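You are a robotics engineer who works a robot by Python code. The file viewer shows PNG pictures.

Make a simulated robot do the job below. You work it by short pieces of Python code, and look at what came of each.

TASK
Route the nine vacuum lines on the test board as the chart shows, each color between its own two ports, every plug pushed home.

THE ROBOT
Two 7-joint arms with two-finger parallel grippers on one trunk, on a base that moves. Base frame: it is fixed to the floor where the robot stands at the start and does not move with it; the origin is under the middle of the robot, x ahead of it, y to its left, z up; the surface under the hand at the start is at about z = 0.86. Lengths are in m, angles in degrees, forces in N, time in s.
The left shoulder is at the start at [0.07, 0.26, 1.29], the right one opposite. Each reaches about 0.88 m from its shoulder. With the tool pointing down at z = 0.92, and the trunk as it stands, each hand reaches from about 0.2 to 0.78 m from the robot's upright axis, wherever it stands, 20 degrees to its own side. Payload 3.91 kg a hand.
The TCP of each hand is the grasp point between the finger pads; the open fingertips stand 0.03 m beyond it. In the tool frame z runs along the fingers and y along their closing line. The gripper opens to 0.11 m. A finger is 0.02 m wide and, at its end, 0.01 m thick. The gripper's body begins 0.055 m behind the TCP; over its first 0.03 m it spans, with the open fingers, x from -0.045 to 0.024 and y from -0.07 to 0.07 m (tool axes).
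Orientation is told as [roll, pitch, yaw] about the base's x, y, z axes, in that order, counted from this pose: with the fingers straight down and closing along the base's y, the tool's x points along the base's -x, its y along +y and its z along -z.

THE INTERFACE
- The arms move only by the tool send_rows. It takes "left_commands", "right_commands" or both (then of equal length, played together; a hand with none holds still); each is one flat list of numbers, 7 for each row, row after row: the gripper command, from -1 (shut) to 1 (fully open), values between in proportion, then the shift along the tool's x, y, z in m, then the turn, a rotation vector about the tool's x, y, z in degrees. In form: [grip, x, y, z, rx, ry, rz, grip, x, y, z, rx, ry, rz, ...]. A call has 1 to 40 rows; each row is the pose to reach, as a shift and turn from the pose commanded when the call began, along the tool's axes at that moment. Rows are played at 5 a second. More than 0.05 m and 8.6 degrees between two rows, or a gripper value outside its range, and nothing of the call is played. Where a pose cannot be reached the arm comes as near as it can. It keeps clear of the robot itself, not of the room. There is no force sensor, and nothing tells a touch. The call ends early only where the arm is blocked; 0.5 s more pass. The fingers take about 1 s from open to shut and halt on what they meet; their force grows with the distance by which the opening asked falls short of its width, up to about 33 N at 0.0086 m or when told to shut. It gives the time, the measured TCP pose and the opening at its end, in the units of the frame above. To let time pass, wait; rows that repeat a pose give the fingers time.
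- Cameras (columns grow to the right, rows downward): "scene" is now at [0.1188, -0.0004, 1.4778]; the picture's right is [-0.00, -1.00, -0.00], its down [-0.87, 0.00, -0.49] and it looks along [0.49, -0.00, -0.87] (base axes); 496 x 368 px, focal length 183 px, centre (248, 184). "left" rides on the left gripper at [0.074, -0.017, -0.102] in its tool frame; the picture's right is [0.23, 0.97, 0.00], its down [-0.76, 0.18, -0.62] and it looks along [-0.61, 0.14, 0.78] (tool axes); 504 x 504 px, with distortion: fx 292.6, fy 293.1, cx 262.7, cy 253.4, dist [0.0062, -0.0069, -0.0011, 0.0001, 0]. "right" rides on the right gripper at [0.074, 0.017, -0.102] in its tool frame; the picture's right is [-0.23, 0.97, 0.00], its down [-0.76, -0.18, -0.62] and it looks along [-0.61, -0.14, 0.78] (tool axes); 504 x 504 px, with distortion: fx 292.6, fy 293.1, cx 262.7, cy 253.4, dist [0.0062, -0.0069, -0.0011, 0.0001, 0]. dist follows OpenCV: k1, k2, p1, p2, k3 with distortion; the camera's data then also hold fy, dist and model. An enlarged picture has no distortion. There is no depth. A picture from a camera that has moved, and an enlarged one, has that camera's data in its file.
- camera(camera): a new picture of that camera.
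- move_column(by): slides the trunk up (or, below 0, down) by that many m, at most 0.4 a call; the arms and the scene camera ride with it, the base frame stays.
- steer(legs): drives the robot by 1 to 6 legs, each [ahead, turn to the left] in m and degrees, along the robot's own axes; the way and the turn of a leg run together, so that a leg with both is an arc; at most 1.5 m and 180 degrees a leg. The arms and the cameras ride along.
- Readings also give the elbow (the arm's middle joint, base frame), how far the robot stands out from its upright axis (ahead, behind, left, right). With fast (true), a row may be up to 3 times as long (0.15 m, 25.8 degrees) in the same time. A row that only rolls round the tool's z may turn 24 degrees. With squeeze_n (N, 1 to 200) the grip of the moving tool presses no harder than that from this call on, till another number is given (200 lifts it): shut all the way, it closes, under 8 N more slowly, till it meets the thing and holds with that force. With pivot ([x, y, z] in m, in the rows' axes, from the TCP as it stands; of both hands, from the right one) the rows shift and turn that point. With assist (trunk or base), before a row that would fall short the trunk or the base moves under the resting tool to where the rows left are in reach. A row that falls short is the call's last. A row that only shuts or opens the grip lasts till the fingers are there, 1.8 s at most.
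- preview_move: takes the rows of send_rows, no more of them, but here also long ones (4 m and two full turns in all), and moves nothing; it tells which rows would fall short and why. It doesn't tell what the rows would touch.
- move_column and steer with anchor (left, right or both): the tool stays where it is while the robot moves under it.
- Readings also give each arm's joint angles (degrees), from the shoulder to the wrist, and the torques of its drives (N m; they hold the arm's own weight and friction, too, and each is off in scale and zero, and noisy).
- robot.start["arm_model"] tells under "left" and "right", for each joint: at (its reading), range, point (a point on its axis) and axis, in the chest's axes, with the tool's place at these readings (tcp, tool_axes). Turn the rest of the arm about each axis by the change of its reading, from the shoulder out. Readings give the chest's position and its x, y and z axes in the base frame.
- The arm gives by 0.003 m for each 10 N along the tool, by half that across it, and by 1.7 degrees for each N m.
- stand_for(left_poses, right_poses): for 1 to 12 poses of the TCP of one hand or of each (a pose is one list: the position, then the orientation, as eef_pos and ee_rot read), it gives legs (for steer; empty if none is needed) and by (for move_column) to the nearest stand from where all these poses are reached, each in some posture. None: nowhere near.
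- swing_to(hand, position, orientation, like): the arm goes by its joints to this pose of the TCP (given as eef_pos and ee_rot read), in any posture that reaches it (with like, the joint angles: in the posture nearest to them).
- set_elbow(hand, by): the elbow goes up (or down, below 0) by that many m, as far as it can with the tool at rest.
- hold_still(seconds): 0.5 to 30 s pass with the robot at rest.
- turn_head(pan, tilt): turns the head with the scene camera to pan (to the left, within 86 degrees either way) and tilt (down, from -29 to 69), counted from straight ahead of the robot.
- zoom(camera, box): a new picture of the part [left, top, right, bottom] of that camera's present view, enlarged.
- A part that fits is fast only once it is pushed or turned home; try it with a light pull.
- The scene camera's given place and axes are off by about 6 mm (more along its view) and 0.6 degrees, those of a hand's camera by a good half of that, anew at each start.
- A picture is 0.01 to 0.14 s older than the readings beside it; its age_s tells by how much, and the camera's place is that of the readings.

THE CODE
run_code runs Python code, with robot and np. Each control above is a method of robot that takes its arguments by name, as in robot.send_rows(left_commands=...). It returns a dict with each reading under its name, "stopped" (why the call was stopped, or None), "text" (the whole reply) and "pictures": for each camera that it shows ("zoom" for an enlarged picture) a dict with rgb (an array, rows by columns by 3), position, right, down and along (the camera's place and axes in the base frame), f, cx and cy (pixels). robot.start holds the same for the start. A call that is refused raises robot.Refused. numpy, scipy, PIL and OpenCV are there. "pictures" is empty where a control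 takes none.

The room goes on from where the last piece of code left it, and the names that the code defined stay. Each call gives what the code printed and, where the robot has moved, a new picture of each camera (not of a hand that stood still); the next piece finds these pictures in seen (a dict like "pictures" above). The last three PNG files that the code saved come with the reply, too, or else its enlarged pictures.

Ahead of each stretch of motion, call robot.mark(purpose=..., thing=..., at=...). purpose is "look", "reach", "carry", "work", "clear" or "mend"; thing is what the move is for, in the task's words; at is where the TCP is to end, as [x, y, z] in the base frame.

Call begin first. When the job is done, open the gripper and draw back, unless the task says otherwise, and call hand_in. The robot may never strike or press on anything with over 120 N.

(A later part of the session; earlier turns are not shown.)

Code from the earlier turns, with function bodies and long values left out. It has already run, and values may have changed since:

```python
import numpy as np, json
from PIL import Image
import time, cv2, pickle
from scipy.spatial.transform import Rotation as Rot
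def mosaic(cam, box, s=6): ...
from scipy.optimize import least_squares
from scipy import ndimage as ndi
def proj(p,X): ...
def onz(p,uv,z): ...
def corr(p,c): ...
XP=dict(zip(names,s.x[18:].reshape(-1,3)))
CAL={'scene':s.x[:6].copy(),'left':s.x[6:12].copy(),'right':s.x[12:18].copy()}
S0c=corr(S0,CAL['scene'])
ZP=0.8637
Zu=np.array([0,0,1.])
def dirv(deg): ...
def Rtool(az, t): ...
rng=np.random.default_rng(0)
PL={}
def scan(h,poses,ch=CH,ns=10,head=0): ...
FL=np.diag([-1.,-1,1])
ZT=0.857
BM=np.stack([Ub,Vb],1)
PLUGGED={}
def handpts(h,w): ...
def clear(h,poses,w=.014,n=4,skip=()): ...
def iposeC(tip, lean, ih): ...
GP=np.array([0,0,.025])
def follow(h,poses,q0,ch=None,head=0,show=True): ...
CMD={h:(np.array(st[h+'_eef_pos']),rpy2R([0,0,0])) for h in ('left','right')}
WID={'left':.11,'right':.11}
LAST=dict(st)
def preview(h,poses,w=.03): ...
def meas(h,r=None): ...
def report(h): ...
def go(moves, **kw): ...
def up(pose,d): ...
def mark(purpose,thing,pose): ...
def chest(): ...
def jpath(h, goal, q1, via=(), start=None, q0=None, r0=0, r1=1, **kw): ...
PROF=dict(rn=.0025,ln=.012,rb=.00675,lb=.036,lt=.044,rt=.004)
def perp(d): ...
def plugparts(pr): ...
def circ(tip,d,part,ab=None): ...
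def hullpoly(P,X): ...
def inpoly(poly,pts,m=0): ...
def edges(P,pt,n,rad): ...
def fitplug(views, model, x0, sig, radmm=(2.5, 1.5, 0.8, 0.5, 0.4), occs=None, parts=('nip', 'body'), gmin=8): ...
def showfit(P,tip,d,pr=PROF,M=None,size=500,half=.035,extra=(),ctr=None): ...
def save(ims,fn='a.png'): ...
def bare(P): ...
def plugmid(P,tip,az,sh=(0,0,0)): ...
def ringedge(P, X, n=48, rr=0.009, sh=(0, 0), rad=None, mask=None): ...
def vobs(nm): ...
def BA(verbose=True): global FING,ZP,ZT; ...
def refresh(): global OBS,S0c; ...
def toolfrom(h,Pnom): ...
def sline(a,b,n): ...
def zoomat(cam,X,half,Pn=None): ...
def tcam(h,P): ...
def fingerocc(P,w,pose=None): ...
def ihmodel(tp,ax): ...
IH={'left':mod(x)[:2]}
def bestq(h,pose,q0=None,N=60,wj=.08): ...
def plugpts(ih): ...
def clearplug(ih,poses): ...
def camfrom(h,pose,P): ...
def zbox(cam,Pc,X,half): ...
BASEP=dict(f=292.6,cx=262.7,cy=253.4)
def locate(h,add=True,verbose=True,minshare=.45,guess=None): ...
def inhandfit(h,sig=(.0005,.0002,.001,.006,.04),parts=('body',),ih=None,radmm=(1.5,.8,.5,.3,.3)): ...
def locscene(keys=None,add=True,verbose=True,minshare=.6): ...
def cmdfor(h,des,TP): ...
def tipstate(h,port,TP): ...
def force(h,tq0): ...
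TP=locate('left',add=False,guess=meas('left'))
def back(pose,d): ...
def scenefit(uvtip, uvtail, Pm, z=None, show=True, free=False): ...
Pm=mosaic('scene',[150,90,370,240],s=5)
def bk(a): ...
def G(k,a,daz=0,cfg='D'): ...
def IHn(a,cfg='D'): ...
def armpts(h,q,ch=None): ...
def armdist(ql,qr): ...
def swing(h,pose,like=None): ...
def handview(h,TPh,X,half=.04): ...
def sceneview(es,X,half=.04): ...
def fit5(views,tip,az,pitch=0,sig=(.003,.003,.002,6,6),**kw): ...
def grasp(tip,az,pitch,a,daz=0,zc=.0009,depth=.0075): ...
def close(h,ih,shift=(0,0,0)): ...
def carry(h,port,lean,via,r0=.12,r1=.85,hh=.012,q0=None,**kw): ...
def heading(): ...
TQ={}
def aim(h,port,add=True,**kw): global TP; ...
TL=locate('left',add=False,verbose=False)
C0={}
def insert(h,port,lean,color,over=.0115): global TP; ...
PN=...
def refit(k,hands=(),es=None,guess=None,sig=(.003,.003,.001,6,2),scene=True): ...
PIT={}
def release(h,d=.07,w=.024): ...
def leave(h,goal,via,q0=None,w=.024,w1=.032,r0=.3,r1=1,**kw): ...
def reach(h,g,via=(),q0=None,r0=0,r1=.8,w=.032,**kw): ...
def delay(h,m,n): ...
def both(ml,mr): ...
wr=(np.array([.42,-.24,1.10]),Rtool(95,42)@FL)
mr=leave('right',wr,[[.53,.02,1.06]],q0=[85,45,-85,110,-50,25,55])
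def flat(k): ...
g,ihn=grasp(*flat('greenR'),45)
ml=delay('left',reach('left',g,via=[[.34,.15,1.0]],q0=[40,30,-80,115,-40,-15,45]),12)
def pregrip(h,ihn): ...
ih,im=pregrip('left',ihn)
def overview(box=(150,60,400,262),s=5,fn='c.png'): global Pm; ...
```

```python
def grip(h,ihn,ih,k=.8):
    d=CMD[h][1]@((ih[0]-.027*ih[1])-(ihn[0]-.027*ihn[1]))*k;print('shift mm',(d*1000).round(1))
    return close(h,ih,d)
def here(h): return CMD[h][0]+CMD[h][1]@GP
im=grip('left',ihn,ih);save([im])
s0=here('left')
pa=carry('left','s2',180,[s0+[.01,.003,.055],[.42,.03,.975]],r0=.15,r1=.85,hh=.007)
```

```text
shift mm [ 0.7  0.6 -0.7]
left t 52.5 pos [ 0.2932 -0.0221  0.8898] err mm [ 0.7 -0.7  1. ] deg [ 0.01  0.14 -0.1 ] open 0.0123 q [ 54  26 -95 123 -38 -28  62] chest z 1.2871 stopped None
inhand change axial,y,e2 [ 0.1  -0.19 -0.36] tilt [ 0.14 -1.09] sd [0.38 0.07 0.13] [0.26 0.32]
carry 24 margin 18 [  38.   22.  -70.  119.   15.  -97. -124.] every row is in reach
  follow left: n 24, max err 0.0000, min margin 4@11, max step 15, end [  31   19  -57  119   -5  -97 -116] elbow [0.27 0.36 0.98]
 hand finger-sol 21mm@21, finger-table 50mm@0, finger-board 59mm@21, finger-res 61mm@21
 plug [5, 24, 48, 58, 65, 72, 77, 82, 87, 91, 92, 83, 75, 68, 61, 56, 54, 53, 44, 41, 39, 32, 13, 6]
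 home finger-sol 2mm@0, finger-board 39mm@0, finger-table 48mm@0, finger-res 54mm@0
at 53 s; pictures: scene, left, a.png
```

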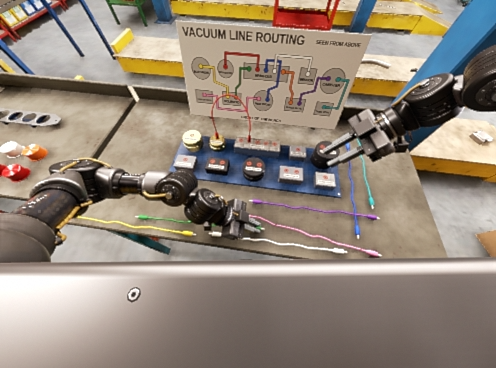

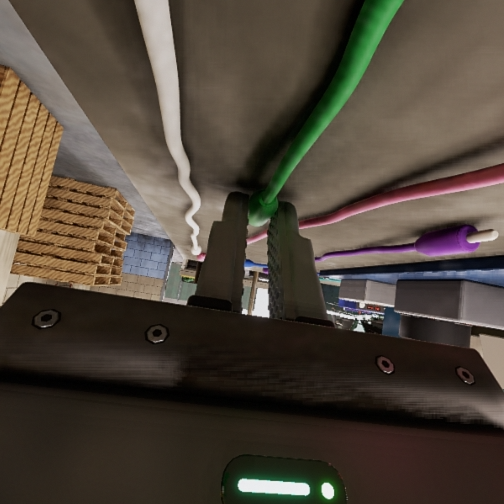

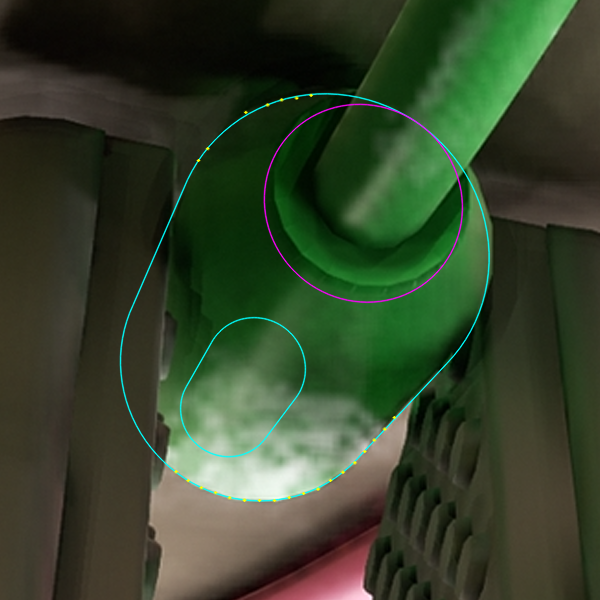

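```python
def inhandfit(h,sig=(.0005,.0002,.001,.006,.04),parts=('body',),ih=None,radmm=(1.5,.8,.5,.3,.3),others=(),TPh=None):
    tp,ax=IH[h] if ih is None else ih
    z=tcam(h,zbox(h,tcam(h,BASEP),tp-.025*ax,.02));z['rgb']=(255*(z['rgb']/255.)**.7).astype(np.uint8);mod=ihmodel(tp,ax)
    occ=fingerocc(z,LAST[h+'_opening']);x=np.zeros(5);sig=np.array(sig);ppm=z['f']/((tp-z['position'])@z['along'])/1000;ab=perp(ax)
    def C(x,part):
        tip,d,_=mod(x);a=ab[0]-d*(ab[0]@d);a/=np.linalg.norm(a);return proj(z,circ(tip,d,part,(a,np.cross(d,a))))
    rim=[(PROF['lt'],PROF['rt'])];body=plugparts(PROF)['body']
    for rm in radmm:
        tip,d,_=mod(x);a=ab[0]-d*(ab[0]@d);a/=np.linalg.norm(a)
        uv=C(x,body);i=cv2.convexHull(uv.astype(np.float32))[:,0];i=cv2.convexHull(uv.astype(np.float32),returnPoints=False)[:,0]
        c=uv[i].mean(0);j=np.roll(i,-1);L=np.linalg.norm(uv[j]-uv[i],axis=1);cum=np.r_[0,np.cumsum(L)]
        t=np.arange(0,cum[-1],ppm*.4);e=np.searchsorted(cum,t,'right')-1;f=(t-cum[e])/L[e]
        pt=uv[i[e]]*(1-f[:,None])+uv[j[e]]*f[:,None];tv=(uv[j[e]]-uv[i[e]])/L[e][:,None];n=np.c_[tv[:,1],-tv[:,0]];n*=np.sign(((pt-c)*n).sum(1))[:,None]
        hose=hullpoly(z,circ(tip,d,[(PROF['lt'],.003),(PROF['lt']+.02,.0035)]));keep=~inpoly(hose[0][hose[1]],pt,1)
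        for q in occ: keep&=~inpoly(q,pt,2)
        I,J,f,pt,n=i[e][keep],j[e][keep],f[keep],pt[keep],n[keep]
        tt,gq=edges(z,pt,n,max(2,rm*ppm));ok=gq>5;E=(pt+tt[:,None]*n)[ok];I,J,f,n,w=I[ok],J[ok],f[ok],n[ok],np.sqrt(np.minimum(gq[ok]/20,1))
        ru=C(x,rim);rc=ru.mean(0);rn=ru-rc;rn/=np.linalg.norm(rn,axis=1)[:,None];dv=proj(z,tip)-rc;dv/=np.linalg.norm(dv)
        ri=np.where(rn@dv>-.1)[0][::2];t2,g2=edges(z,ru[ri],rn[ri],max(2,min(rm,.6)*ppm));ok=g2>3;E2=(ru[ri]+t2[:,None]*rn[ri])[ok];ri=ri[ok];w2=np.sqrt(np.minimum(g2[ok]/20,1))*(rm<1)
        s_=max(.5,ppm*rm*.15)
        def rs(x):
            uv=C(x,body);u=((uv[I]*(1-f[:,None])+uv[J]*f[:,None]-E)*n).sum(1)/s_;u2=((C(x,rim)[ri]-E2)*rn[ri]).sum(1)/(s_*1.5)
            rob=lambda u:np.sign(u)*np.sqrt(np.log1p(u*u))
            return np.r_[.5*w*rob(u),.5*w2*rob(u2),x/sig]
        s=least_squares(rs,x,x_scale=sig,max_nfev=25);x=s.x
    sd=np.sqrt(np.diag(np.linalg.inv(s.jac.T@s.jac)))
    print('inhand change axial,y,e2',(x[:3]*1000).round(2),'tilt',np.degrees(x[3:]).round(2),'sd',(sd[:3]*1000).round(2),np.degrees(sd[3:]).round(2))
    tip,d,_=mod(x);M=[(z,0,0,0,0,np.r_[E,np.repeat(E2,2,0)])]
    return (tip,d),showfit(z,tip,d,M=M,size=500,half=.015,ctr=tip-.027*d,extra=[circ(tip,d,rim)])
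IH['left']=(ih[0]-CMD['left'][1].T@np.array([.0007,.0006,-.0007]),ih[1])
ih2,im=inhandfit('left',sig=(.0004,.0003,.001,.01,.04),radmm=(.9,.8,.5,.3,.3));IH['left']=ih2;save([im])
for lean in (165,150):
    pa=carry('left','s2',lean,[s0+[.015,.003,.055],[.44,.02,.975]],r0=.2,r1=.9,hh=.007,q0=[60,30,-85,115,-50,-50,-70])
```

```text
inhand change axial,y,e2 [ 0.17 -0.26 -0.7 ] tilt [-0.2   0.25] sd [0.34 0.05 0.09] [0.12 0.12]
carry 22 margin 23 [  91.   15. -121.  121.  -59.  -59.   -4.] every row is in reach
  follow left: n 22, max err 0.0000, min margin 15@3, max step 6, end [  88   16 -117  121  -62  -60   -6] elbow [0.44 0.34 1.26]
 hand finger-sol 21mm@19, finger-table 56mm@0, finger-board 58mm@19, finger-res 63mm@12
 plug [4, 23, 53, 66, 74, 81, 86, 83, 72, 64, 58, 52, 48, 46, 46, 44, 40, 39, 37, 32, 13, 6]
 home finger-sol 2mm@0, finger-board 39mm@0, finger-table 48mm@0, finger-res 61mm@0
carry 23 margin 23 [ 64.  34. -84. 121. -50. -55. -63.] every row is in reach
  follow left: n 23, max err 0.0000, min margin 14@5, max step 9, end [ 71  34 -94 121 -44 -54 -60] elbow [0.38 0.45 1.17]
 hand finger-sol 21mm@20, finger-table 57mm@0, finger-board 58mm@20, finger-res 64mm@10
 plug [5, 24, 54, 66, 74, 80, 85, 86, 77, 68, 62, 57, 51, 47, 46, 47, 45, 41, 39, 38, 33, 13, 6]
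 home finger-sol 2mm@0, finger-board 39mm@0, finger-table 48mm@0, body-sol 58mm@0
at 53 s; pictures: scene, a.png
```

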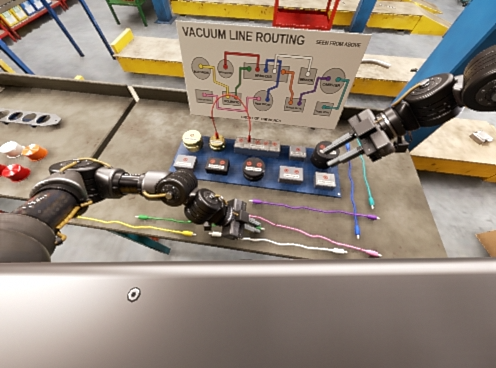

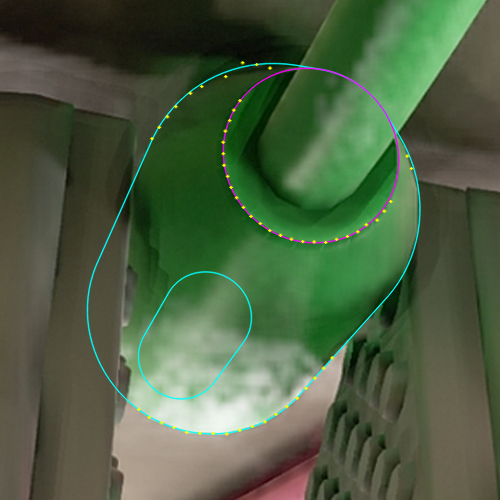

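```python
pa=carry('left','s2',165,[s0+[.015,.003,.055],[.44,.02,.975]],r0=.2,r1=.9,hh=.007,q0=[60,30,-85,115,-50,-50,-70])
def docarry(h,port,lean,color,pa):
    mark('carry','%s line plug to %s'%(color,PN[port]),iposeC(XP[port]-[0,0,.012],lean,IH[h]));go({h:(pa,0.)})
def aim(h,port,add=True,other=None,**kw):
    global TP
    TP=locate(h,add=add);ih,im=inhandfit(h,**kw);IH[h]=ih;tipstate(h,port,TP);TQ[h]=np.array(LAST[h+'_joint torques'])
    ex=[circ(XP[port],Zu,[(0,.00845)]),circ(XP[port],Zu,[(0,.003)])];t,d=TP[0]+TP[1]@ih[0],TP[1]@ih[1]
    ims=[im,showfit(handview(h,TP,XP[port]+[0,0,.015],.03),t,d,half=.028,extra=ex)]
    if other=='scene': ims.append(showfit(sceneview(locscene(add=False,verbose=False),XP[port]+[0,0,.02]),t,d,extra=ex))
    elif other: ims.append(showfit(handview(other,locate(other,add=False,verbose=False),XP[port]+[0,0,.02]),t,d,extra=ex))
    save(ims)
docarry('left','s2',165,'green',pa);aim('left','s2',other='right')
```

```text
carry 22 margin 20 [  87.   17. -114.  121.  -64.  -60.   -7.] every row is in reach
  follow left: n 22, max err 0.0000, min margin 14@4, max step 6, end [  88   16 -117  121  -62  -60   -6] elbow [0.44 0.34 1.26]
 hand finger-sol 21mm@19, finger-table 56mm@0, finger-board 58mm@19, finger-res 62mm@12
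 plug [4, 23, 53, 66, 74, 81, 86, 83, 72, 64, 58, 52, 48, 45, 46, 45, 40, 39, 37, 32, 13, 6]
 home finger-sol 2mm@0, finger-board 39mm@0, finger-table 48mm@0, finger-res 61mm@0
left t 57.4 pos [0.5105 0.0915 0.956 ] err mm [-0.  -0.6  0. ] deg [ 0.07 -0.08 -0.11] open 0.0123 q [  86   17 -114  121  -64  -60   -6] chest z 1.2883 stopped None
locate left true-cmd mm [-1.09  0.63  0.19] deg [ 0.17 -0.11 -0.04] ports {'reg': (np.float64(0.68), np.float64(0.993), 2.8), 'm1': (np.float64(1.0), np.float64(1.0), 0.7), 'm2': (np.float64(0.69), np.float64(0.998), 0.4), 'm3': (np.float64(0.97), np.float64(1.0), 0.4), 'm4': (np.float64(0.96), np.float64(1.003), 0.2), 's1': (np.float64(1.0), np.float64(0.998), 1.0), 'r1': (np.float64(1.0), np.float64(1.005), 0.2), 'r2': (np.float64(1.0), np.float64(1.007), 0.1)}
inhand change axial,y,e2 [ 0.04 -0.07  0.04] tilt [0.15 0.24] sd [0.38 0.05 0.12] [0.14 0.19]
tip-port mm [-1.16  0.79  7.17] axis tilt deg [-0.16  0.09]
at 58 s; pictures: scene, left, a.png
```

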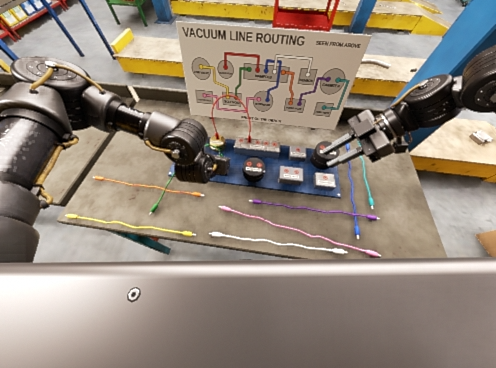

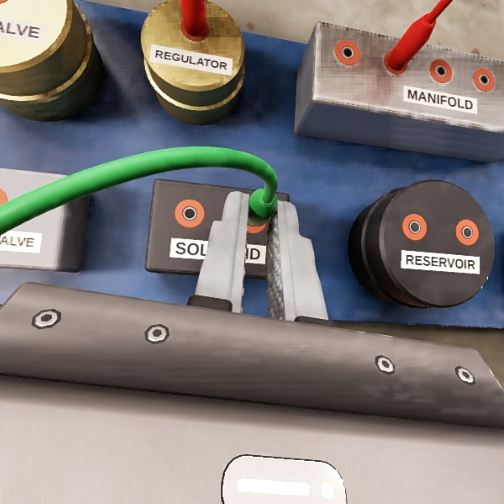

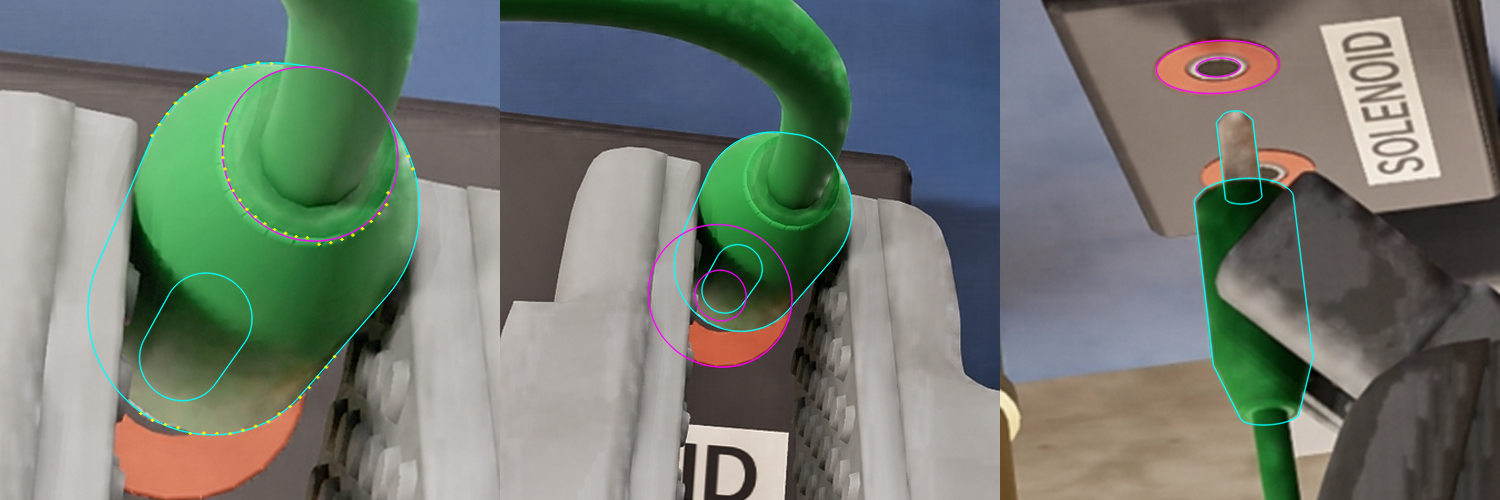

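```python
print(insert('left','s2',165,'green'))
overview((50,120,300,262),5)
```

```text
left t 59.4 pos [0.511  0.0923 0.9356] err mm [-0.6  0.9 10.6] deg [-0.26 -1.56  0.2 ] open 0.0123 q [  83   18 -116  118  -55  -64  -16] chest z 1.2896 stopped None
tip-port mm [ 4.400e-01  1.000e-02 -1.252e+01] axis tilt deg [ 1.41 -0.3 ]
force [ 2.   4.1 34.2]
left t 60.1 pos [0.5127 0.091  0.937 ] err mm [ 1.1 -0.4 -2.2] deg [0.28 0.26 0.16] open 0.0123 q [  84   18 -115  118  -59  -62  -13] chest z 1.289 stopped None
locate left true-cmd mm [-0.7   0.49 -2.53] deg [ 0.12 -0.07 -0.04] ports {'m1': (np.float64(0.97), np.float64(1.003), 0.2), 'm2': (np.float64(0.68), np.float64(1.001), 0.2), 'm3': (np.float64(0.96), np.float64(1.003), 0.1), 's1': (np.float64(1.0), np.float64(0.999), 0.2), 'r1': (np.float64(1.0), np.float64(1.007), 0.1), 'r2': (np.float64(0.76), np.float64(1.007), 0.1)}
inhand change axial,y,e2 [ 0.29  0.09 -0.12] tilt [0.23 0.21] sd [0.37 0.05 0.11] [0.12 0.16]
tip-port mm [  0.15  -0.1  -12.65] axis tilt deg [-0.55  0.06]
force [ 5.  -1.9 -9.2]
True
at 60 s; pictures: scene, left, c.png
```

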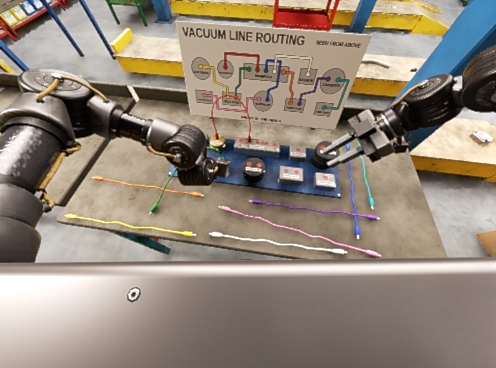

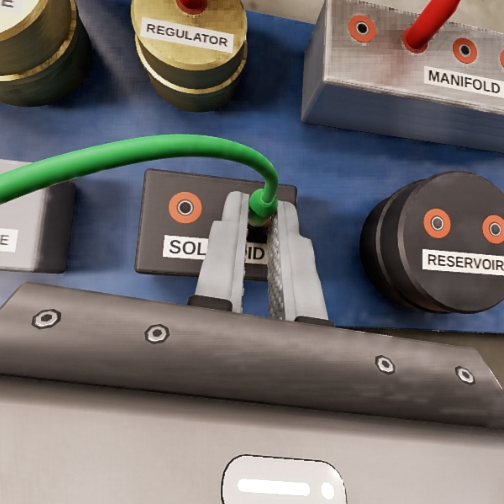

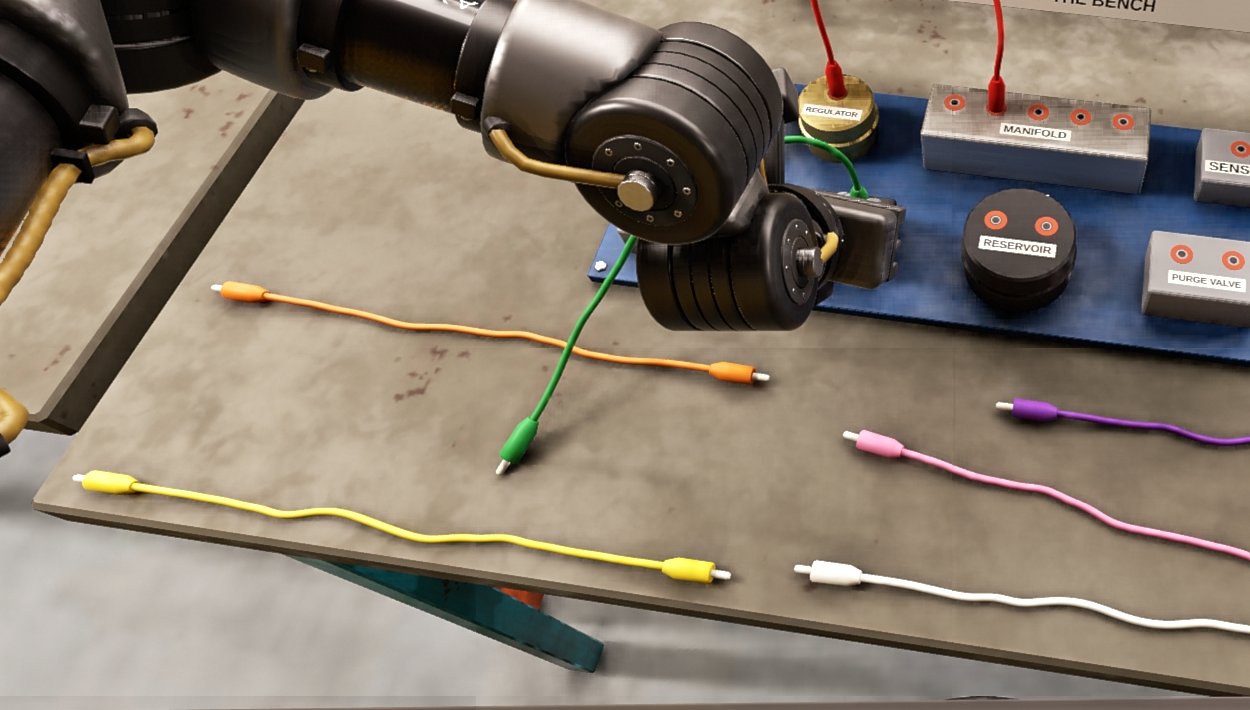

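```python
def fromscene(k,uvtip,uvtail,hands=(),pitch=0,zt=None):
    es=locscene(add=False,verbose=False);Pc=corr(corr(Pm,es),CAL['scene'])
    z0=ZP if zt is None else zt
    A=onz(Pc,uvtip,z0-.002*(pitch<0));B=onz(Pc,uvtail,z0+.044*np.sin(np.radians(-pitch)));az=np.degrees(np.arctan2(*(A-B)[[1,0]]));X=(A+B)/2
    views=[sceneview(es,X)]+[handview(h,T,X) for h,T in hands]
    if hands or zt is not None: t,a,pi_,ims=fit5(views,np.r_[A[:2],X[2]],az,pitch,sig=(.003,.003,.003,8,8))
    else:
        # resting on the bench: height follows from the pitch
        def mod(x):
            d=dirv(x[2])*np.cos(np.radians(x[3]))+Zu*np.sin(np.radians(x[3]));low=circ(np.zeros(3),d,[(0,.0016),(.001,.0025),(.0126,.00677),(.0362,.00677)])[:,2].min()
            c=np.array([x[0],x[1],0])+.024*d;c[2]=ZT-low;return c,d,PROF
        c=A-.024*dirv(az);x,sd,M=fitplug(views,mod,[c[0],c[1],az,pitch],[.003,.003,8,8]);t,a,pi_=mod(x)[0],x[2],x[3]
        print('plug tip',t.round(4),'az',round(a,1),'pitch',round(pi_,1),'sd',sd.round(4));ims=[showfit(views[0],*mod(x),M,size=400)]
    PL[k]=(t,a);PIT[k]=pi_;return ims
save(fromscene('greenL',(499,473),(536,420),pitch=-8))
print('foot',onz(S0c,(680,815),.06),onz(S0c,(320,690),.06))
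def margins(items,heads,dz=0):
    for hd in heads:
        print(hd,end=': ')
        for nm,h,pose in items: print(nm,int(scan(h,[pose],chest()[0]+[0,0,dz],ns=30,head=hd)[0][0]),end='; ')
        print()
ihs=grasp(*flat('yellowR'),45)[1]
H=lambda p,lean:iposeC(XP[p]-[0,0,.012],lean,ihs)
items=[('greenL','right',grasp(*PL['greenL'],PIT['greenL'],38)[0]),('m1@205','right',H('m1',205)),('yellowR','left',grasp(*flat('yellowR'),45)[0]),('s1@160','left',H('s1',160)),('egrL@150','left',H('egr',150)),('yL','right',grasp(np.array([.37,.40,ZP]),135,-8,38)[0]),('egrR@185','right',H('egr',185)),('s1R@200','right',H('s1',200)),('tealN','right',grasp(*flat('tealN'),35)[0]),('tank@190','right',H('tank',190)),('tealF','right',grasp(*flat('tealF'),45)[0]),('c2@260','right',H('c2',260))]
margins(items,(15,20,25,30,35))
```

```text
plug tip [0.3448 0.3336 0.8622] az 145.9 pitch -21.3 sd [4.0000e-04 4.0000e-04 1.6697e+00 2.1071e+00]
foot [0.3534672  0.56237387 0.06      ] [0.51107749 1.05570834 0.06      ]
15: greenL 2; m1@205 36; yellowR 25; s1@160 37; egrL@150 45; yL -1; egrR@185 17; s1R@200 24; tealN 23; tank@190 3; tealF 60; c2@260 34; 
20: greenL 11; m1@205 32; yellowR 29; s1@160 37; egrL@150 37; yL 2; egrR@185 23; s1R@200 22; tealN 24; tank@190 2; tealF 66; c2@260 39; 
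25: greenL 19; m1@205 27; yellowR 33; s1@160 31; egrL@150 30; yL 11; egrR@185 27; s1R@200 19; tealN 23; tank@190 0; tealF 68; c2@260 43; 
30: greenL 27; m1@205 23; yellowR 34; s1@160 26; egrL@150 21; yL 20; egrR@185 22; s1R@200 17; tealN 32; tank@190 0; tealF 55; c2@260 42; 
35: greenL 34; m1@205 19; yellowR 31; s1@160 20; egrL@150 12; yL 28; egrR@185 19; s1R@200 16; tealN 43; tank@190 0; tealF 46; c2@260 38;
at 60 s; pictures: a.png
```

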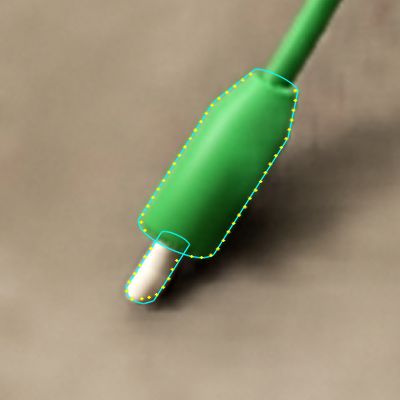

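```python
wl=(np.array([.43,.38,1.08]),Rtool(255,42)@FL)
ml=leave('left',wl,[[.445,.2,1.06]],q0=[87,70,-92,100,-65,40,22],r0=.2)
mark('clear','green line at solenoid right port',wl)
go({'left':ml[:2]})
def turn(deg,ahead=0.):
    c0,R0_=chest();r=robot.steer(legs=[[float(ahead),float(deg)]]);LAST.update(r);c1,R1_=chest()
    dR=R1_@R0_.T
    for h in CMD:
        p=c1+dR@(CMD[h][0]-c0);p[2]=CMD[h][0][2];a=np.arctan2(dR[1,0],dR[0,0]);CMD[h]=(p,Rot.from_euler('z',a).as_matrix()@CMD[h][1]);report(h)
    print(r['robot x, y, heading'],r['chest position'],heading(),r['stopped'])
gg=grasp(*PL['greenL'],PIT['greenL'],30)[0]
mark('reach','green line, free plug (turn the base toward it)',gg)
turn(30)
```

```text
leave left 23 margin 18 [ 108.   69. -114.  102.  -66.   44.   24.] every row is in reach
  follow left: n 23, max err 0.0000, min margin 6@4, max step 24, end [ 108   69 -114  102  -65   44   24] elbow [0.23 0.6  1.33]
  finger-plug_s2 36mm@0, finger-sol 42mm@0, finger-res 72mm@0, finger-board 77mm@0
left t 65.6 pos [0.4301 0.3807 1.0806] err mm [0.1 0.7 0.6] deg [0.13 0.12 0.07] open 0.0321 q [ 114   68 -123  103  -60   45   26] chest z 1.2909 stopped None
left t 67.8 pos [0.182  0.5439 1.0802] err mm [ 0.9 -1.3  0.2] deg [0.1  0.03 0.09] open 0.0321 q [ 114   68 -123  103  -60   45   26] chest z 1.2906 stopped None
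right t 67.8 pos [4.8360e-01 4.0000e-04 1.1003e+00] err mm [ 1.1 -3.   0.3] deg [-0.08 -0.24 -0.05] open 0.032 q [ 86  64 -80 124 -59  24  62] chest z 1.2906 stopped None
[0.0024, -0.0015, 29.8] [-0.0008, 0.0009, 1.2906] 30.013516589939876 None
at 68 s; pictures: scene, right, left
```

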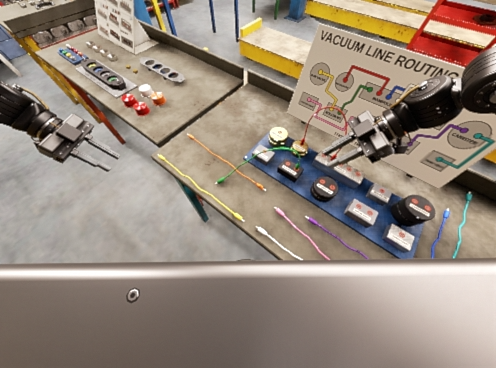

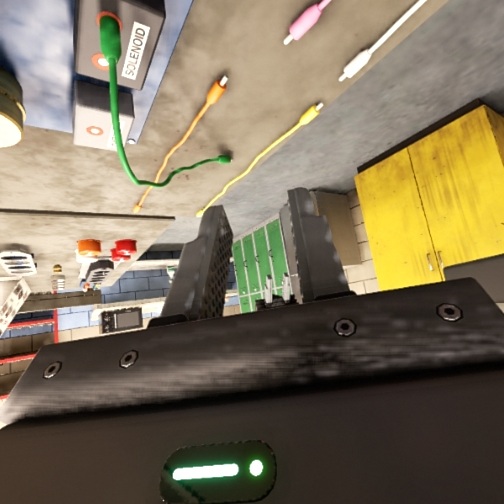

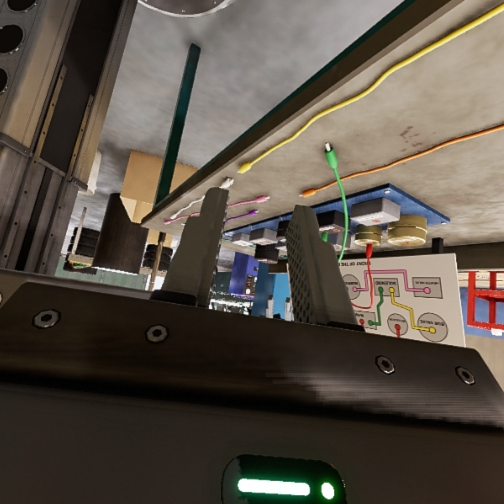

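```python
def resync(h,T=None):
    P=robot.camera(camera=h)['pictures'][h];p1,R1_=toolfrom(h,P);p2,R2_=meas(h)
    p=(p1+p2)/2 if T is None else T[0]
    print('resync',h,((p-CMD[h][0])*1000).round(1));CMD[h]=(p,CMD[h][1])
resync('right');resync('left')
TR=locate('right');TL=CMD['left'];es=locscene()
t,a=PL['greenL'];X=t-.02*dirv(a)+[0,0,.01]
vs=[sceneview(es,X,.05),handview('right',TR,X,.05),handview('left',TL,X,.05)]
d=dirv(a)*np.cos(np.radians(PIT['greenL']))+Zu*np.sin(np.radians(PIT['greenL']))
save([showfit(v,t,d,half=.05) for v in vs])
```

```text
resync right [ 1.1 -2.2  1. ]
resync left [-0.1 -0.9 -0.3]
locate right true-cmd mm [-0.43  0.96  0.13] deg [-0.06  0.1   0.03] ports {'heat': (np.float64(1.0), np.float64(1.011), 0.2), 's1': (np.float64(0.57), np.float64(1.02), 0.3), 's2': (np.float64(0.68), np.float64(1.008), 0.3)}
scene fix [-0.02 -0.12 -0.01  0.    0.   -0.  ] 16 ports, max res 0.5
at 68 s; pictures: a.png
```

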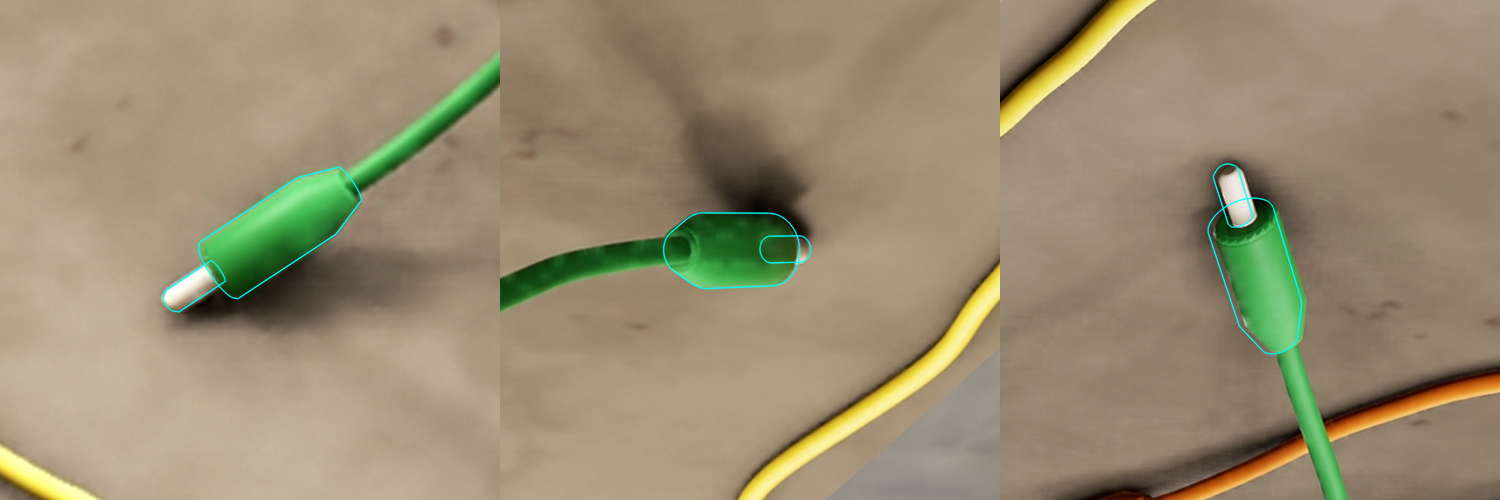

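```python
t,a,pi_,ims=fit5(vs[:2],np.r_[t[:2],ZP+.004],a,PIT['greenL']);PL['greenL']=(t,a);PIT['greenL']=pi_
HUE=dict(green=(52,72,70),red=(175,186,150),yellow=(22,32,110),orange=(9,19,150),blue=(103,116,130),purple=(133,150,90),teal=(80,94,100),pink=(160,175,50))
def cmask(P,color):
    hsv=cv2.cvtColor(P['rgb'],cv2.COLOR_RGB2HSV).astype(int)
    if color=='white': return (hsv[...,1]<28)&(hsv[...,2]>215)
    lo,hi,s=HUE[color];H_=hsv[...,0];H_=np.where(H_<lo-90,H_+180,H_)
    return (H_>=lo)&(H_<=hi)&(hsv[...,1]>s)&(hsv[...,2]>30)
def fullview(cam,T=None,es=None,s=2):
    if cam=='scene': return corr(corr(mosaic('scene',[60,60,496,266],s=3),es),CAL['scene'])
    return corr(camfrom(cam,T,mosaic(cam,[0,0,504,330],s=s)),CAL[cam])
def trace(color,views,start,d0,L=.365,end=None):
    # grow a chain from a plug's tail that stays on the colour mask in all views (beam search)
    DT=[ndi.distance_transform_edt(~ndi.binary_erosion(cmask(v,color),iterations=1)) for v in views]
    def cost(X):
        c=0
        for v,D in zip(views,DT):
            uv=proj(v,X);dep=(X-v['position'])@v['along'];ins=(uv[:,0]>0)&(uv[:,1]>0)&(uv[:,0]<D.shape[1]-1)&(uv[:,1]<D.shape[0]-1)
            dd=np.where(ins,ndi.map_coordinates(D,[uv[:,1],uv[:,0]],order=1,mode='nearest')*dep/v['f']*1000,9);c=c+np.minimum(dd,5)
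        return c+50*(X[:,2]<ZT)
    st_=.01;B=[(0.,[np.array(start)],np.array(d0))]
    for i in range(int(L/st_)):
        N=[]
        X=[];meta=[]
        for c,pts,d in B:
            dn=d+rng.normal(size=(60,3))*.22;dn/=np.linalg.norm(dn,axis=1)[:,None];X.append(pts[-1]+st_*dn);meta+=[(c,pts,d,x) for x in dn]
        X=np.concatenate(X);cc=cost(X)+np.array([m[0]+6*(1-m[2]@m[3]) for m in meta])
        if end is not None: cc=cc+300*np.maximum(0,np.linalg.norm(X-end,axis=1)-(L-(i+1)*st_))
        o=np.argsort(cc);B=[];seen_=set()
        for j in o:
            key=tuple((X[j]/.002).round().astype(int))
            if key in seen_: continue
            seen_.add(key);B.append((cc[j],meta[j][1]+[X[j]],meta[j][3]))
            if len(B)>=60:break
    print('trace',color,'cost',round(B[0][0],1));return np.array(B[0][1])
def plugdir(k): return dirv(PL[k][1])*np.cos(np.radians(PIT.get(k,0)))+Zu*np.sin(np.radians(PIT.get(k,0)))
V=[fullview('scene',es=es),fullview('right',TR),fullview('left',TL)]
HO={};HO['green']=trace('green',V,t-.0442*plugdir('greenL'),-plugdir('greenL'),end=XP['s2']+[0,0,.032]);print(HO['green'][::3].round(3))
def hoseclear(h,poses,color,w=.03,skip=3):
    D=handpts(h,w);Hs=HO[color][skip:];Hs=np.concatenate([Hs,(Hs[1:]+Hs[:-1])/2]);out={}
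    for part,pts in D.items(): out[part]=int(1000*min(np.linalg.norm((pts@R.T+p)[:,None]-Hs,axis=2).min() for p,R in poses))-2
    return out
for a_ in (20,25,30):
    g,ihn=grasp(t,a,pi_,a_);print(a_,hoseclear('right',[g],'green'),clear('right',[g],.032),bestq('right',g))
```

```text
plug tip [0.3453 0.3336 0.8625] mid z-ZP mm 4.1 az 145.3 pitch -21.0 sd [0.11 0.16 0.11] [0.4 0.2]
trace green cost 80.8
[[0.379 0.31  0.878]
 [0.403 0.297 0.891]
 [0.425 0.284 0.906]
 [0.445 0.268 0.922]
 [0.464 0.251 0.937]
 [0.477 0.234 0.957]
 [0.491 0.213 0.974]
 [0.506 0.189 0.984]
 [0.522 0.166 0.988]
 [0.529 0.137 0.994]
 [0.534 0.109 0.989]
 [0.534 0.091 0.966]
 [0.531 0.087 0.936]]
20 {'finger': 26, 'body': 39, 'cam': 6, 'wrist': 64} finger-table 6mm@0, cam-heat 76mm@0, body-table 81mm@0, cam-board 93mm@0 (array([  79.29182412,   -3.44679204, -103.25334966,   73.36171291,
        -59.20247192,    5.80519366,   51.7144266 ]), np.float64(19.553207959507937))
25 {'finger': 24, 'body': 32, 'cam': -2, 'wrist': 51} finger-table 5mm@0, cam-heat 63mm@0, body-table 77mm@0, cam-board 81mm@0 (array([ 76.03421677,  -0.52572734, -98.5190187 ,  73.03698909,
       -59.42789324,   6.07608326,  47.31796403]), np.float64(22.474272660301025))
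30 {'finger': 22, 'body': 25, 'cam': -2, 'wrist': 37} finger-table 5mm@0, cam-heat 48mm@0, cam-board 69mm@0, body-table 72mm@0 (array([ 74.21074609,   1.82453721, -96.86922123,  72.92735742,
       -57.1501939 ,   8.57631101,  44.56716976]), np.float64(24.824537212722372))
at 68 s; pictures: 592_zoom.png, 593_zoom.png, 594_zoom.png
```

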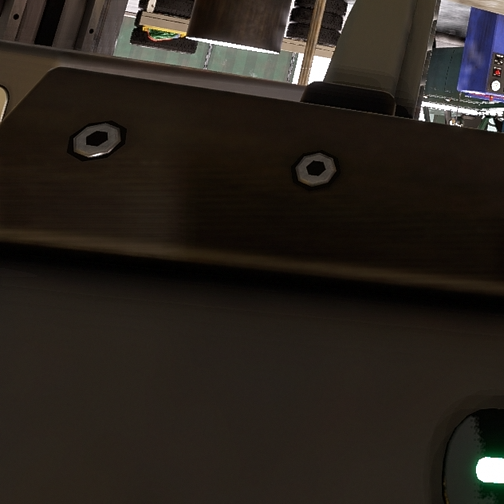

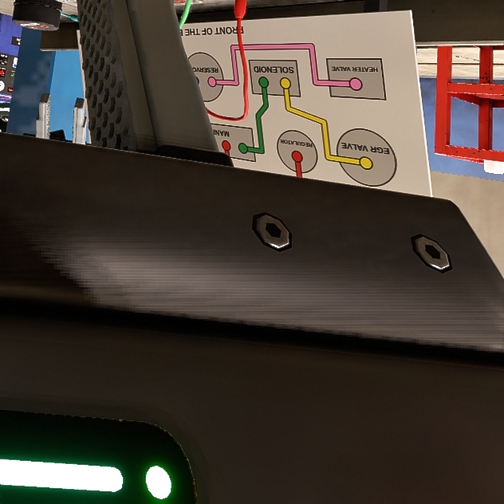

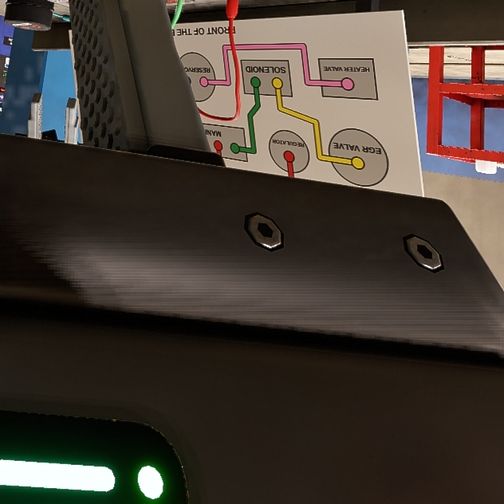

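```python
def grasp(tip,az,pitch,a,daz=0,zc=.0006,depth=.0072):
    d=dirv(az)*np.cos(np.radians(pitch))+Zu*np.sin(np.radians(pitch));c=tip-.027*d
    az=az+daz;d=dirv(az)*np.cos(np.radians(pitch))+Zu*np.sin(np.radians(pitch));tip=c+.027*d
    RU=Rtool(az,a);u=RU[:,0];n=np.cross(d,np.cross(Zu,d));n/=np.linalg.norm(n)
    s=.0152+.0194*(u@d);A=tip-s*d;k=min(depth,(A[2]-ZT-zc)/n[2]);A=A-k*n
    p=A+.0097*u-.0303*RU[:,2];R=RU@FL
    return (p,R),(R.T@(tip-p),R.T@d)
def blank(): Image.fromarray(np.zeros((8,8,3),np.uint8)).save('a.png')
CMD['right']=(CMD['right'][0]+np.array([0,.0005,0]),CMD['right'][1])
g,ihn=grasp(t,a,pi_,20)
mr=reach('right',g,via=[[.40,.22,1.04]],r1=.75);hc=hoseclear('right',mr[0],'green');print(hc)
assert min(hc.values())>2
mark('reach','green line, free plug',g)
go({'right':mr[:2]})
ih,im=pregrip('right',ihn);save([im])
```

```text
reach right 16 margin 20 [  79.   -3. -103.   73.  -59.    6.   52.] every row is in reach
  follow right: n 16, max err 0.0000, min margin 19@15, max step 7, end [  81   -4 -107   74  -56    8   54] elbow [0.48 0.04 1.23]
  finger-table 57mm@12, cam-heat 117mm@12, finger-board 131mm@12, body-table 132mm@12 | finger-table 6mm@0, cam-heat 76mm@0, body-table 82mm@0, cam-board 94mm@0
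{'finger': 26, 'body': 39, 'cam': 6, 'wrist': 64}
right t 71.3 pos [0.3715 0.316  0.8989] err mm [0.1 0.4 0.6] deg [-0.19 -0.11  0.19] open 0.032 q [  80   -4 -103   73  -60    6   52] chest z 1.2902 stopped None
inhand change axial,y,e2 [ 0.22 -0.49 -1.89] tilt [0.32 0.3 ] sd [0.22 0.04 0.08] [0.08 0.14]
at 71 s; pictures: scene, right, a.png
```

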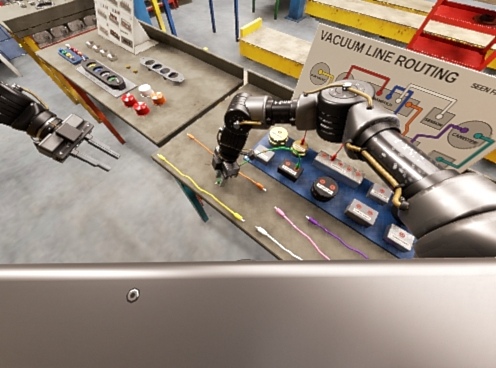

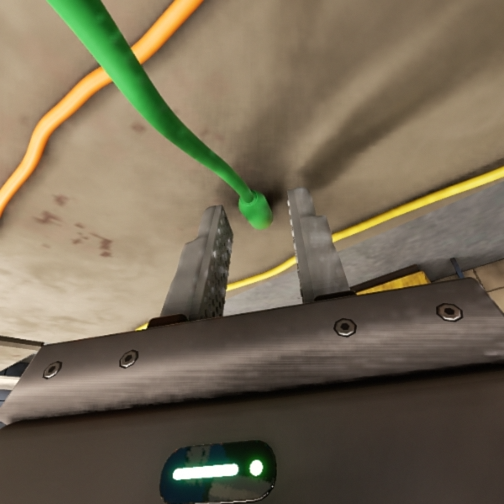

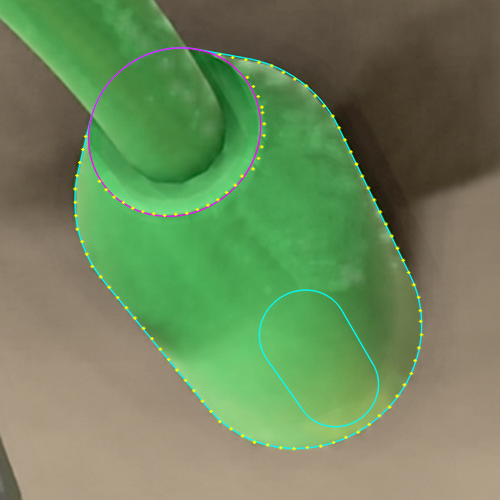

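```python
im=grip('right',ihn,ih,.9)
es=locscene(add=False,verbose=False)
V2=[fullview('scene',es=es),V[0],V[2]]
HO['red']=trace('red',V2,XP['m2']+[0,0,.032],Zu,end=XP['reg']+[0,0,.032]);r_=HO['red'][::3];print(np.c_[r_[:,:2]@BM,r_[:,2]].round(3))
v=V[2];imr=v['rgb'].copy()
for u in proj(v,HO['red']): cv2.circle(imr,(int(u[0]),int(u[1])),2,(0,255,255),-1)
save([im]);Image.fromarray(imr[400:660,600:1000]).resize((1000,650)).save('b.png')
```

```text
shift mm [ 0.6  0.1 -1.7]
right t 72.1 pos [0.3726 0.3143 0.8961] err mm [ 0.6 -1.4 -0.5] deg [-0.19 -0.11  0.19] open 0.0117 q [  79   -4 -103   73  -59    6   51] chest z 1.2902 stopped None
inhand change axial,y,e2 [ 0.17 -0.03  0.27] tilt [-0.17  0.36] sd [0.34 0.06 0.12] [0.18 0.18]
trace red cost 489.7
[[-0.079  0.626  0.948]
 [-0.079  0.626  0.978]
 [-0.078  0.608  1.002]
 [-0.078  0.586  1.022]
 [-0.078  0.561  1.038]
 [-0.079  0.532  1.047]
 [-0.082  0.51   1.032]
 [-0.103  0.521  1.018]
 [-0.114  0.543  1.004]
 [-0.115  0.564  0.982]
 [-0.117  0.584  0.96 ]
 [-0.134  0.602  0.946]
 [-0.162  0.612  0.943]]
at 72 s; pictures: scene, right, a.png, b.png
```

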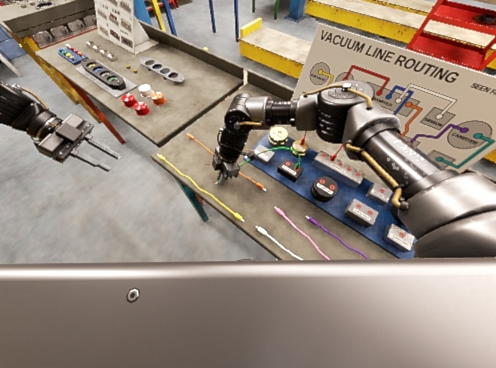

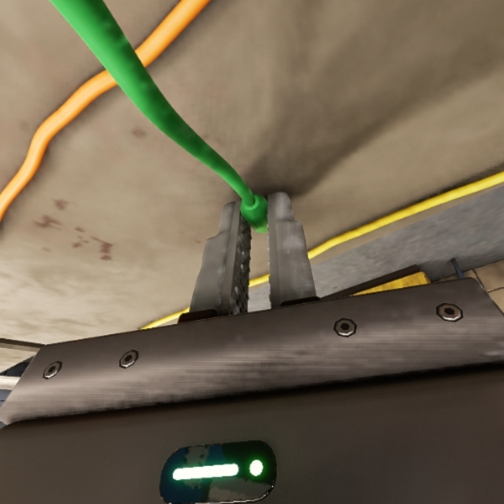

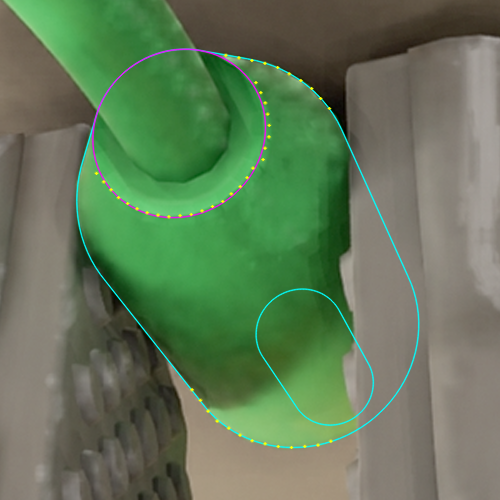

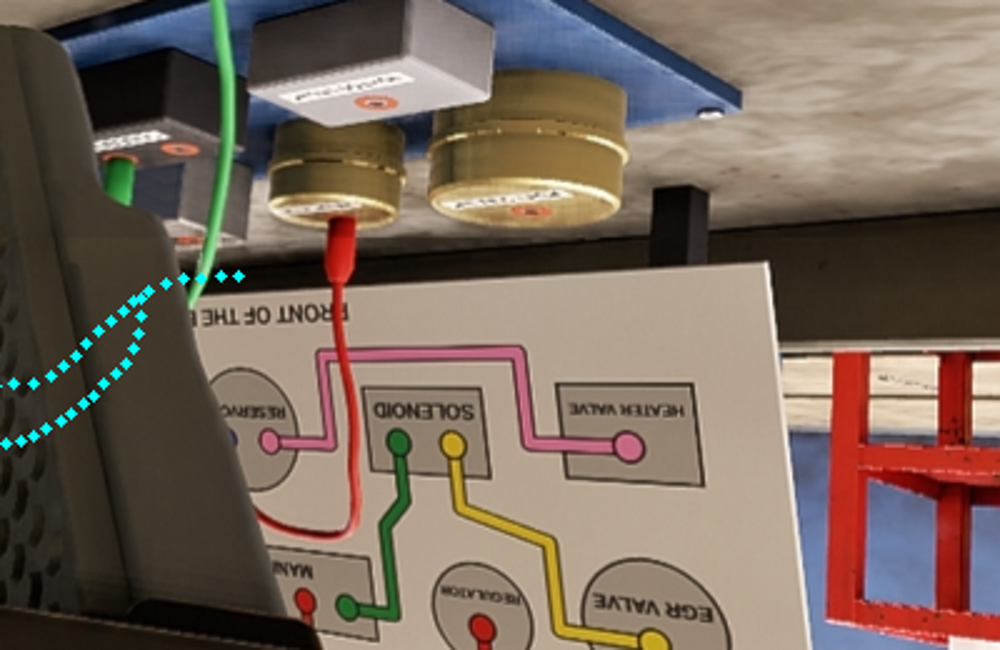

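```python
s0=here('right')
for lean in (195,205,215): print(lean,clear('right',[iposeC(XP['m1']-[0,0,.012],lean,IH['right'])],.024,n=5))
pa=carry('right','m1',200,[s0+[0.005,-.01,.055],[.39,.19,.975],[.43,.06,.985],[.53,-.005,.99]],r0=.08,r1=.7,hh=.007);blank()
```

```text
195 finger-plug_m2 -3mm@0, finger-man 3mm@0, body-res 34mm@0, body-plug_s2 38mm@0, finger-reg 45mm@0
205 finger-plug_m2 -6mm@0, finger-man 3mm@0, body-res 34mm@0, body-man 41mm@0, finger-reg 46mm@0
215 finger-plug_m2 -4mm@0, finger-man 3mm@0, body-res 34mm@0, body-man 35mm@0, body-plug_m2 46mm@0
carry 21 margin 21 [  85.   43. -114.  123.  -62.  -67.   -8.] right hand would fall short: row 12, 13, 14, 15, 16, 17 (row 12: the arm would meet the robot's body; short by 0.019 m and 5.0 degrees; another posture of the arm reaches the last pose; with assist the robot looks for a place from which the rows are in reach)
  follow right: n 21, max err 0.2400, min margin 0@11, max step 49, end [  92   39 -125  123  -57  -66   -4] elbow [ 0.57 -0.23  1.28]
 hand finger-plug_m2 6mm@18, finger-man 22mm@18, body-res 53mm@18, body-plug_s2 57mm@18
 plug [5, 24, 51, 68, 79, 86, 91, 93, 94, 95, 96, 90, 78, 53, 46, 47, 51, 26, 21, 13, 6]
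 home finger-plug_m2 1mm@0, finger-man 3mm@0, body-res 34mm@0, body-plug_s2 44mm@0
at 72 s; pictures: scene, a.png
```

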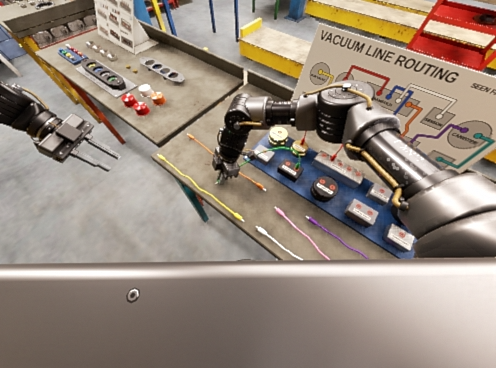

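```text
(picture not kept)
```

```python
for lean in (171,178,185): print(lean,clear('right',[iposeC(XP['m1']-[0,0,.012],lean,IH['right'])],.022,n=4))
for lean in (178,184):
    pa=carry('right','m1',lean,[s0+[0.005,-.01,.055],[.42,.19,.985],[.48,.07,1.0],[.56,.015,1.0]],r0=.08,r1=.9,hh=.007)
```

```text
171 finger-man 3mm@0, finger-plug_m2 6mm@0, body-plug_s2 20mm@0, body-res 34mm@0
178 finger-man 3mm@0, finger-plug_m2 4mm@0, body-plug_s2 28mm@0, body-res 34mm@0
185 finger-plug_m2 2mm@0, finger-man 3mm@0, body-plug_s2 31mm@0, body-res 34mm@0
carry 18 margin 3 [ 100.   10. -144.  116.  -81.  -45.   60.] every row is in reach
  follow right: n 18, max err 0.0000, min margin 1@17, max step 11, end [ 101    8 -146  117  -78  -45   61] elbow [ 0.53 -0.03  1.34]
 hand finger-plug_m2 10mm@15, finger-man 22mm@15, body-plug_s2 39mm@15, body-res 53mm@15
 plug [4, 24, 52, 73, 86, 95, 102, 100, 90, 74, 59, 52, 59, 62, 33, 22, 13, 6]
 home finger-man 3mm@0, finger-plug_m2 7mm@0, body-plug_s2 28mm@0, body-res 34mm@0
carry 18 margin 5 [  99.   14. -142.  119.  -79.  -52.   53.] every row is in reach
  follow right: n 18, max err 0.0000, min margin 1@14, max step 13, end [ 101   12 -145  119  -76  -51   53] elbow [ 0.54 -0.06  1.33]
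 hand finger-plug_m2 9mm@14, finger-man 22mm@15, body-plug_s2 45mm@15, body-res 53mm@15
 plug [4, 24, 52, 73, 86, 95, 102, 100, 90, 74, 59, 52, 59, 62, 33, 21, 13, 6]
 home finger-man 3mm@0, finger-plug_m2 5mm@0, body-plug_s2 31mm@0, body-res 34mm@0
at 72 s; pictures: scene
```

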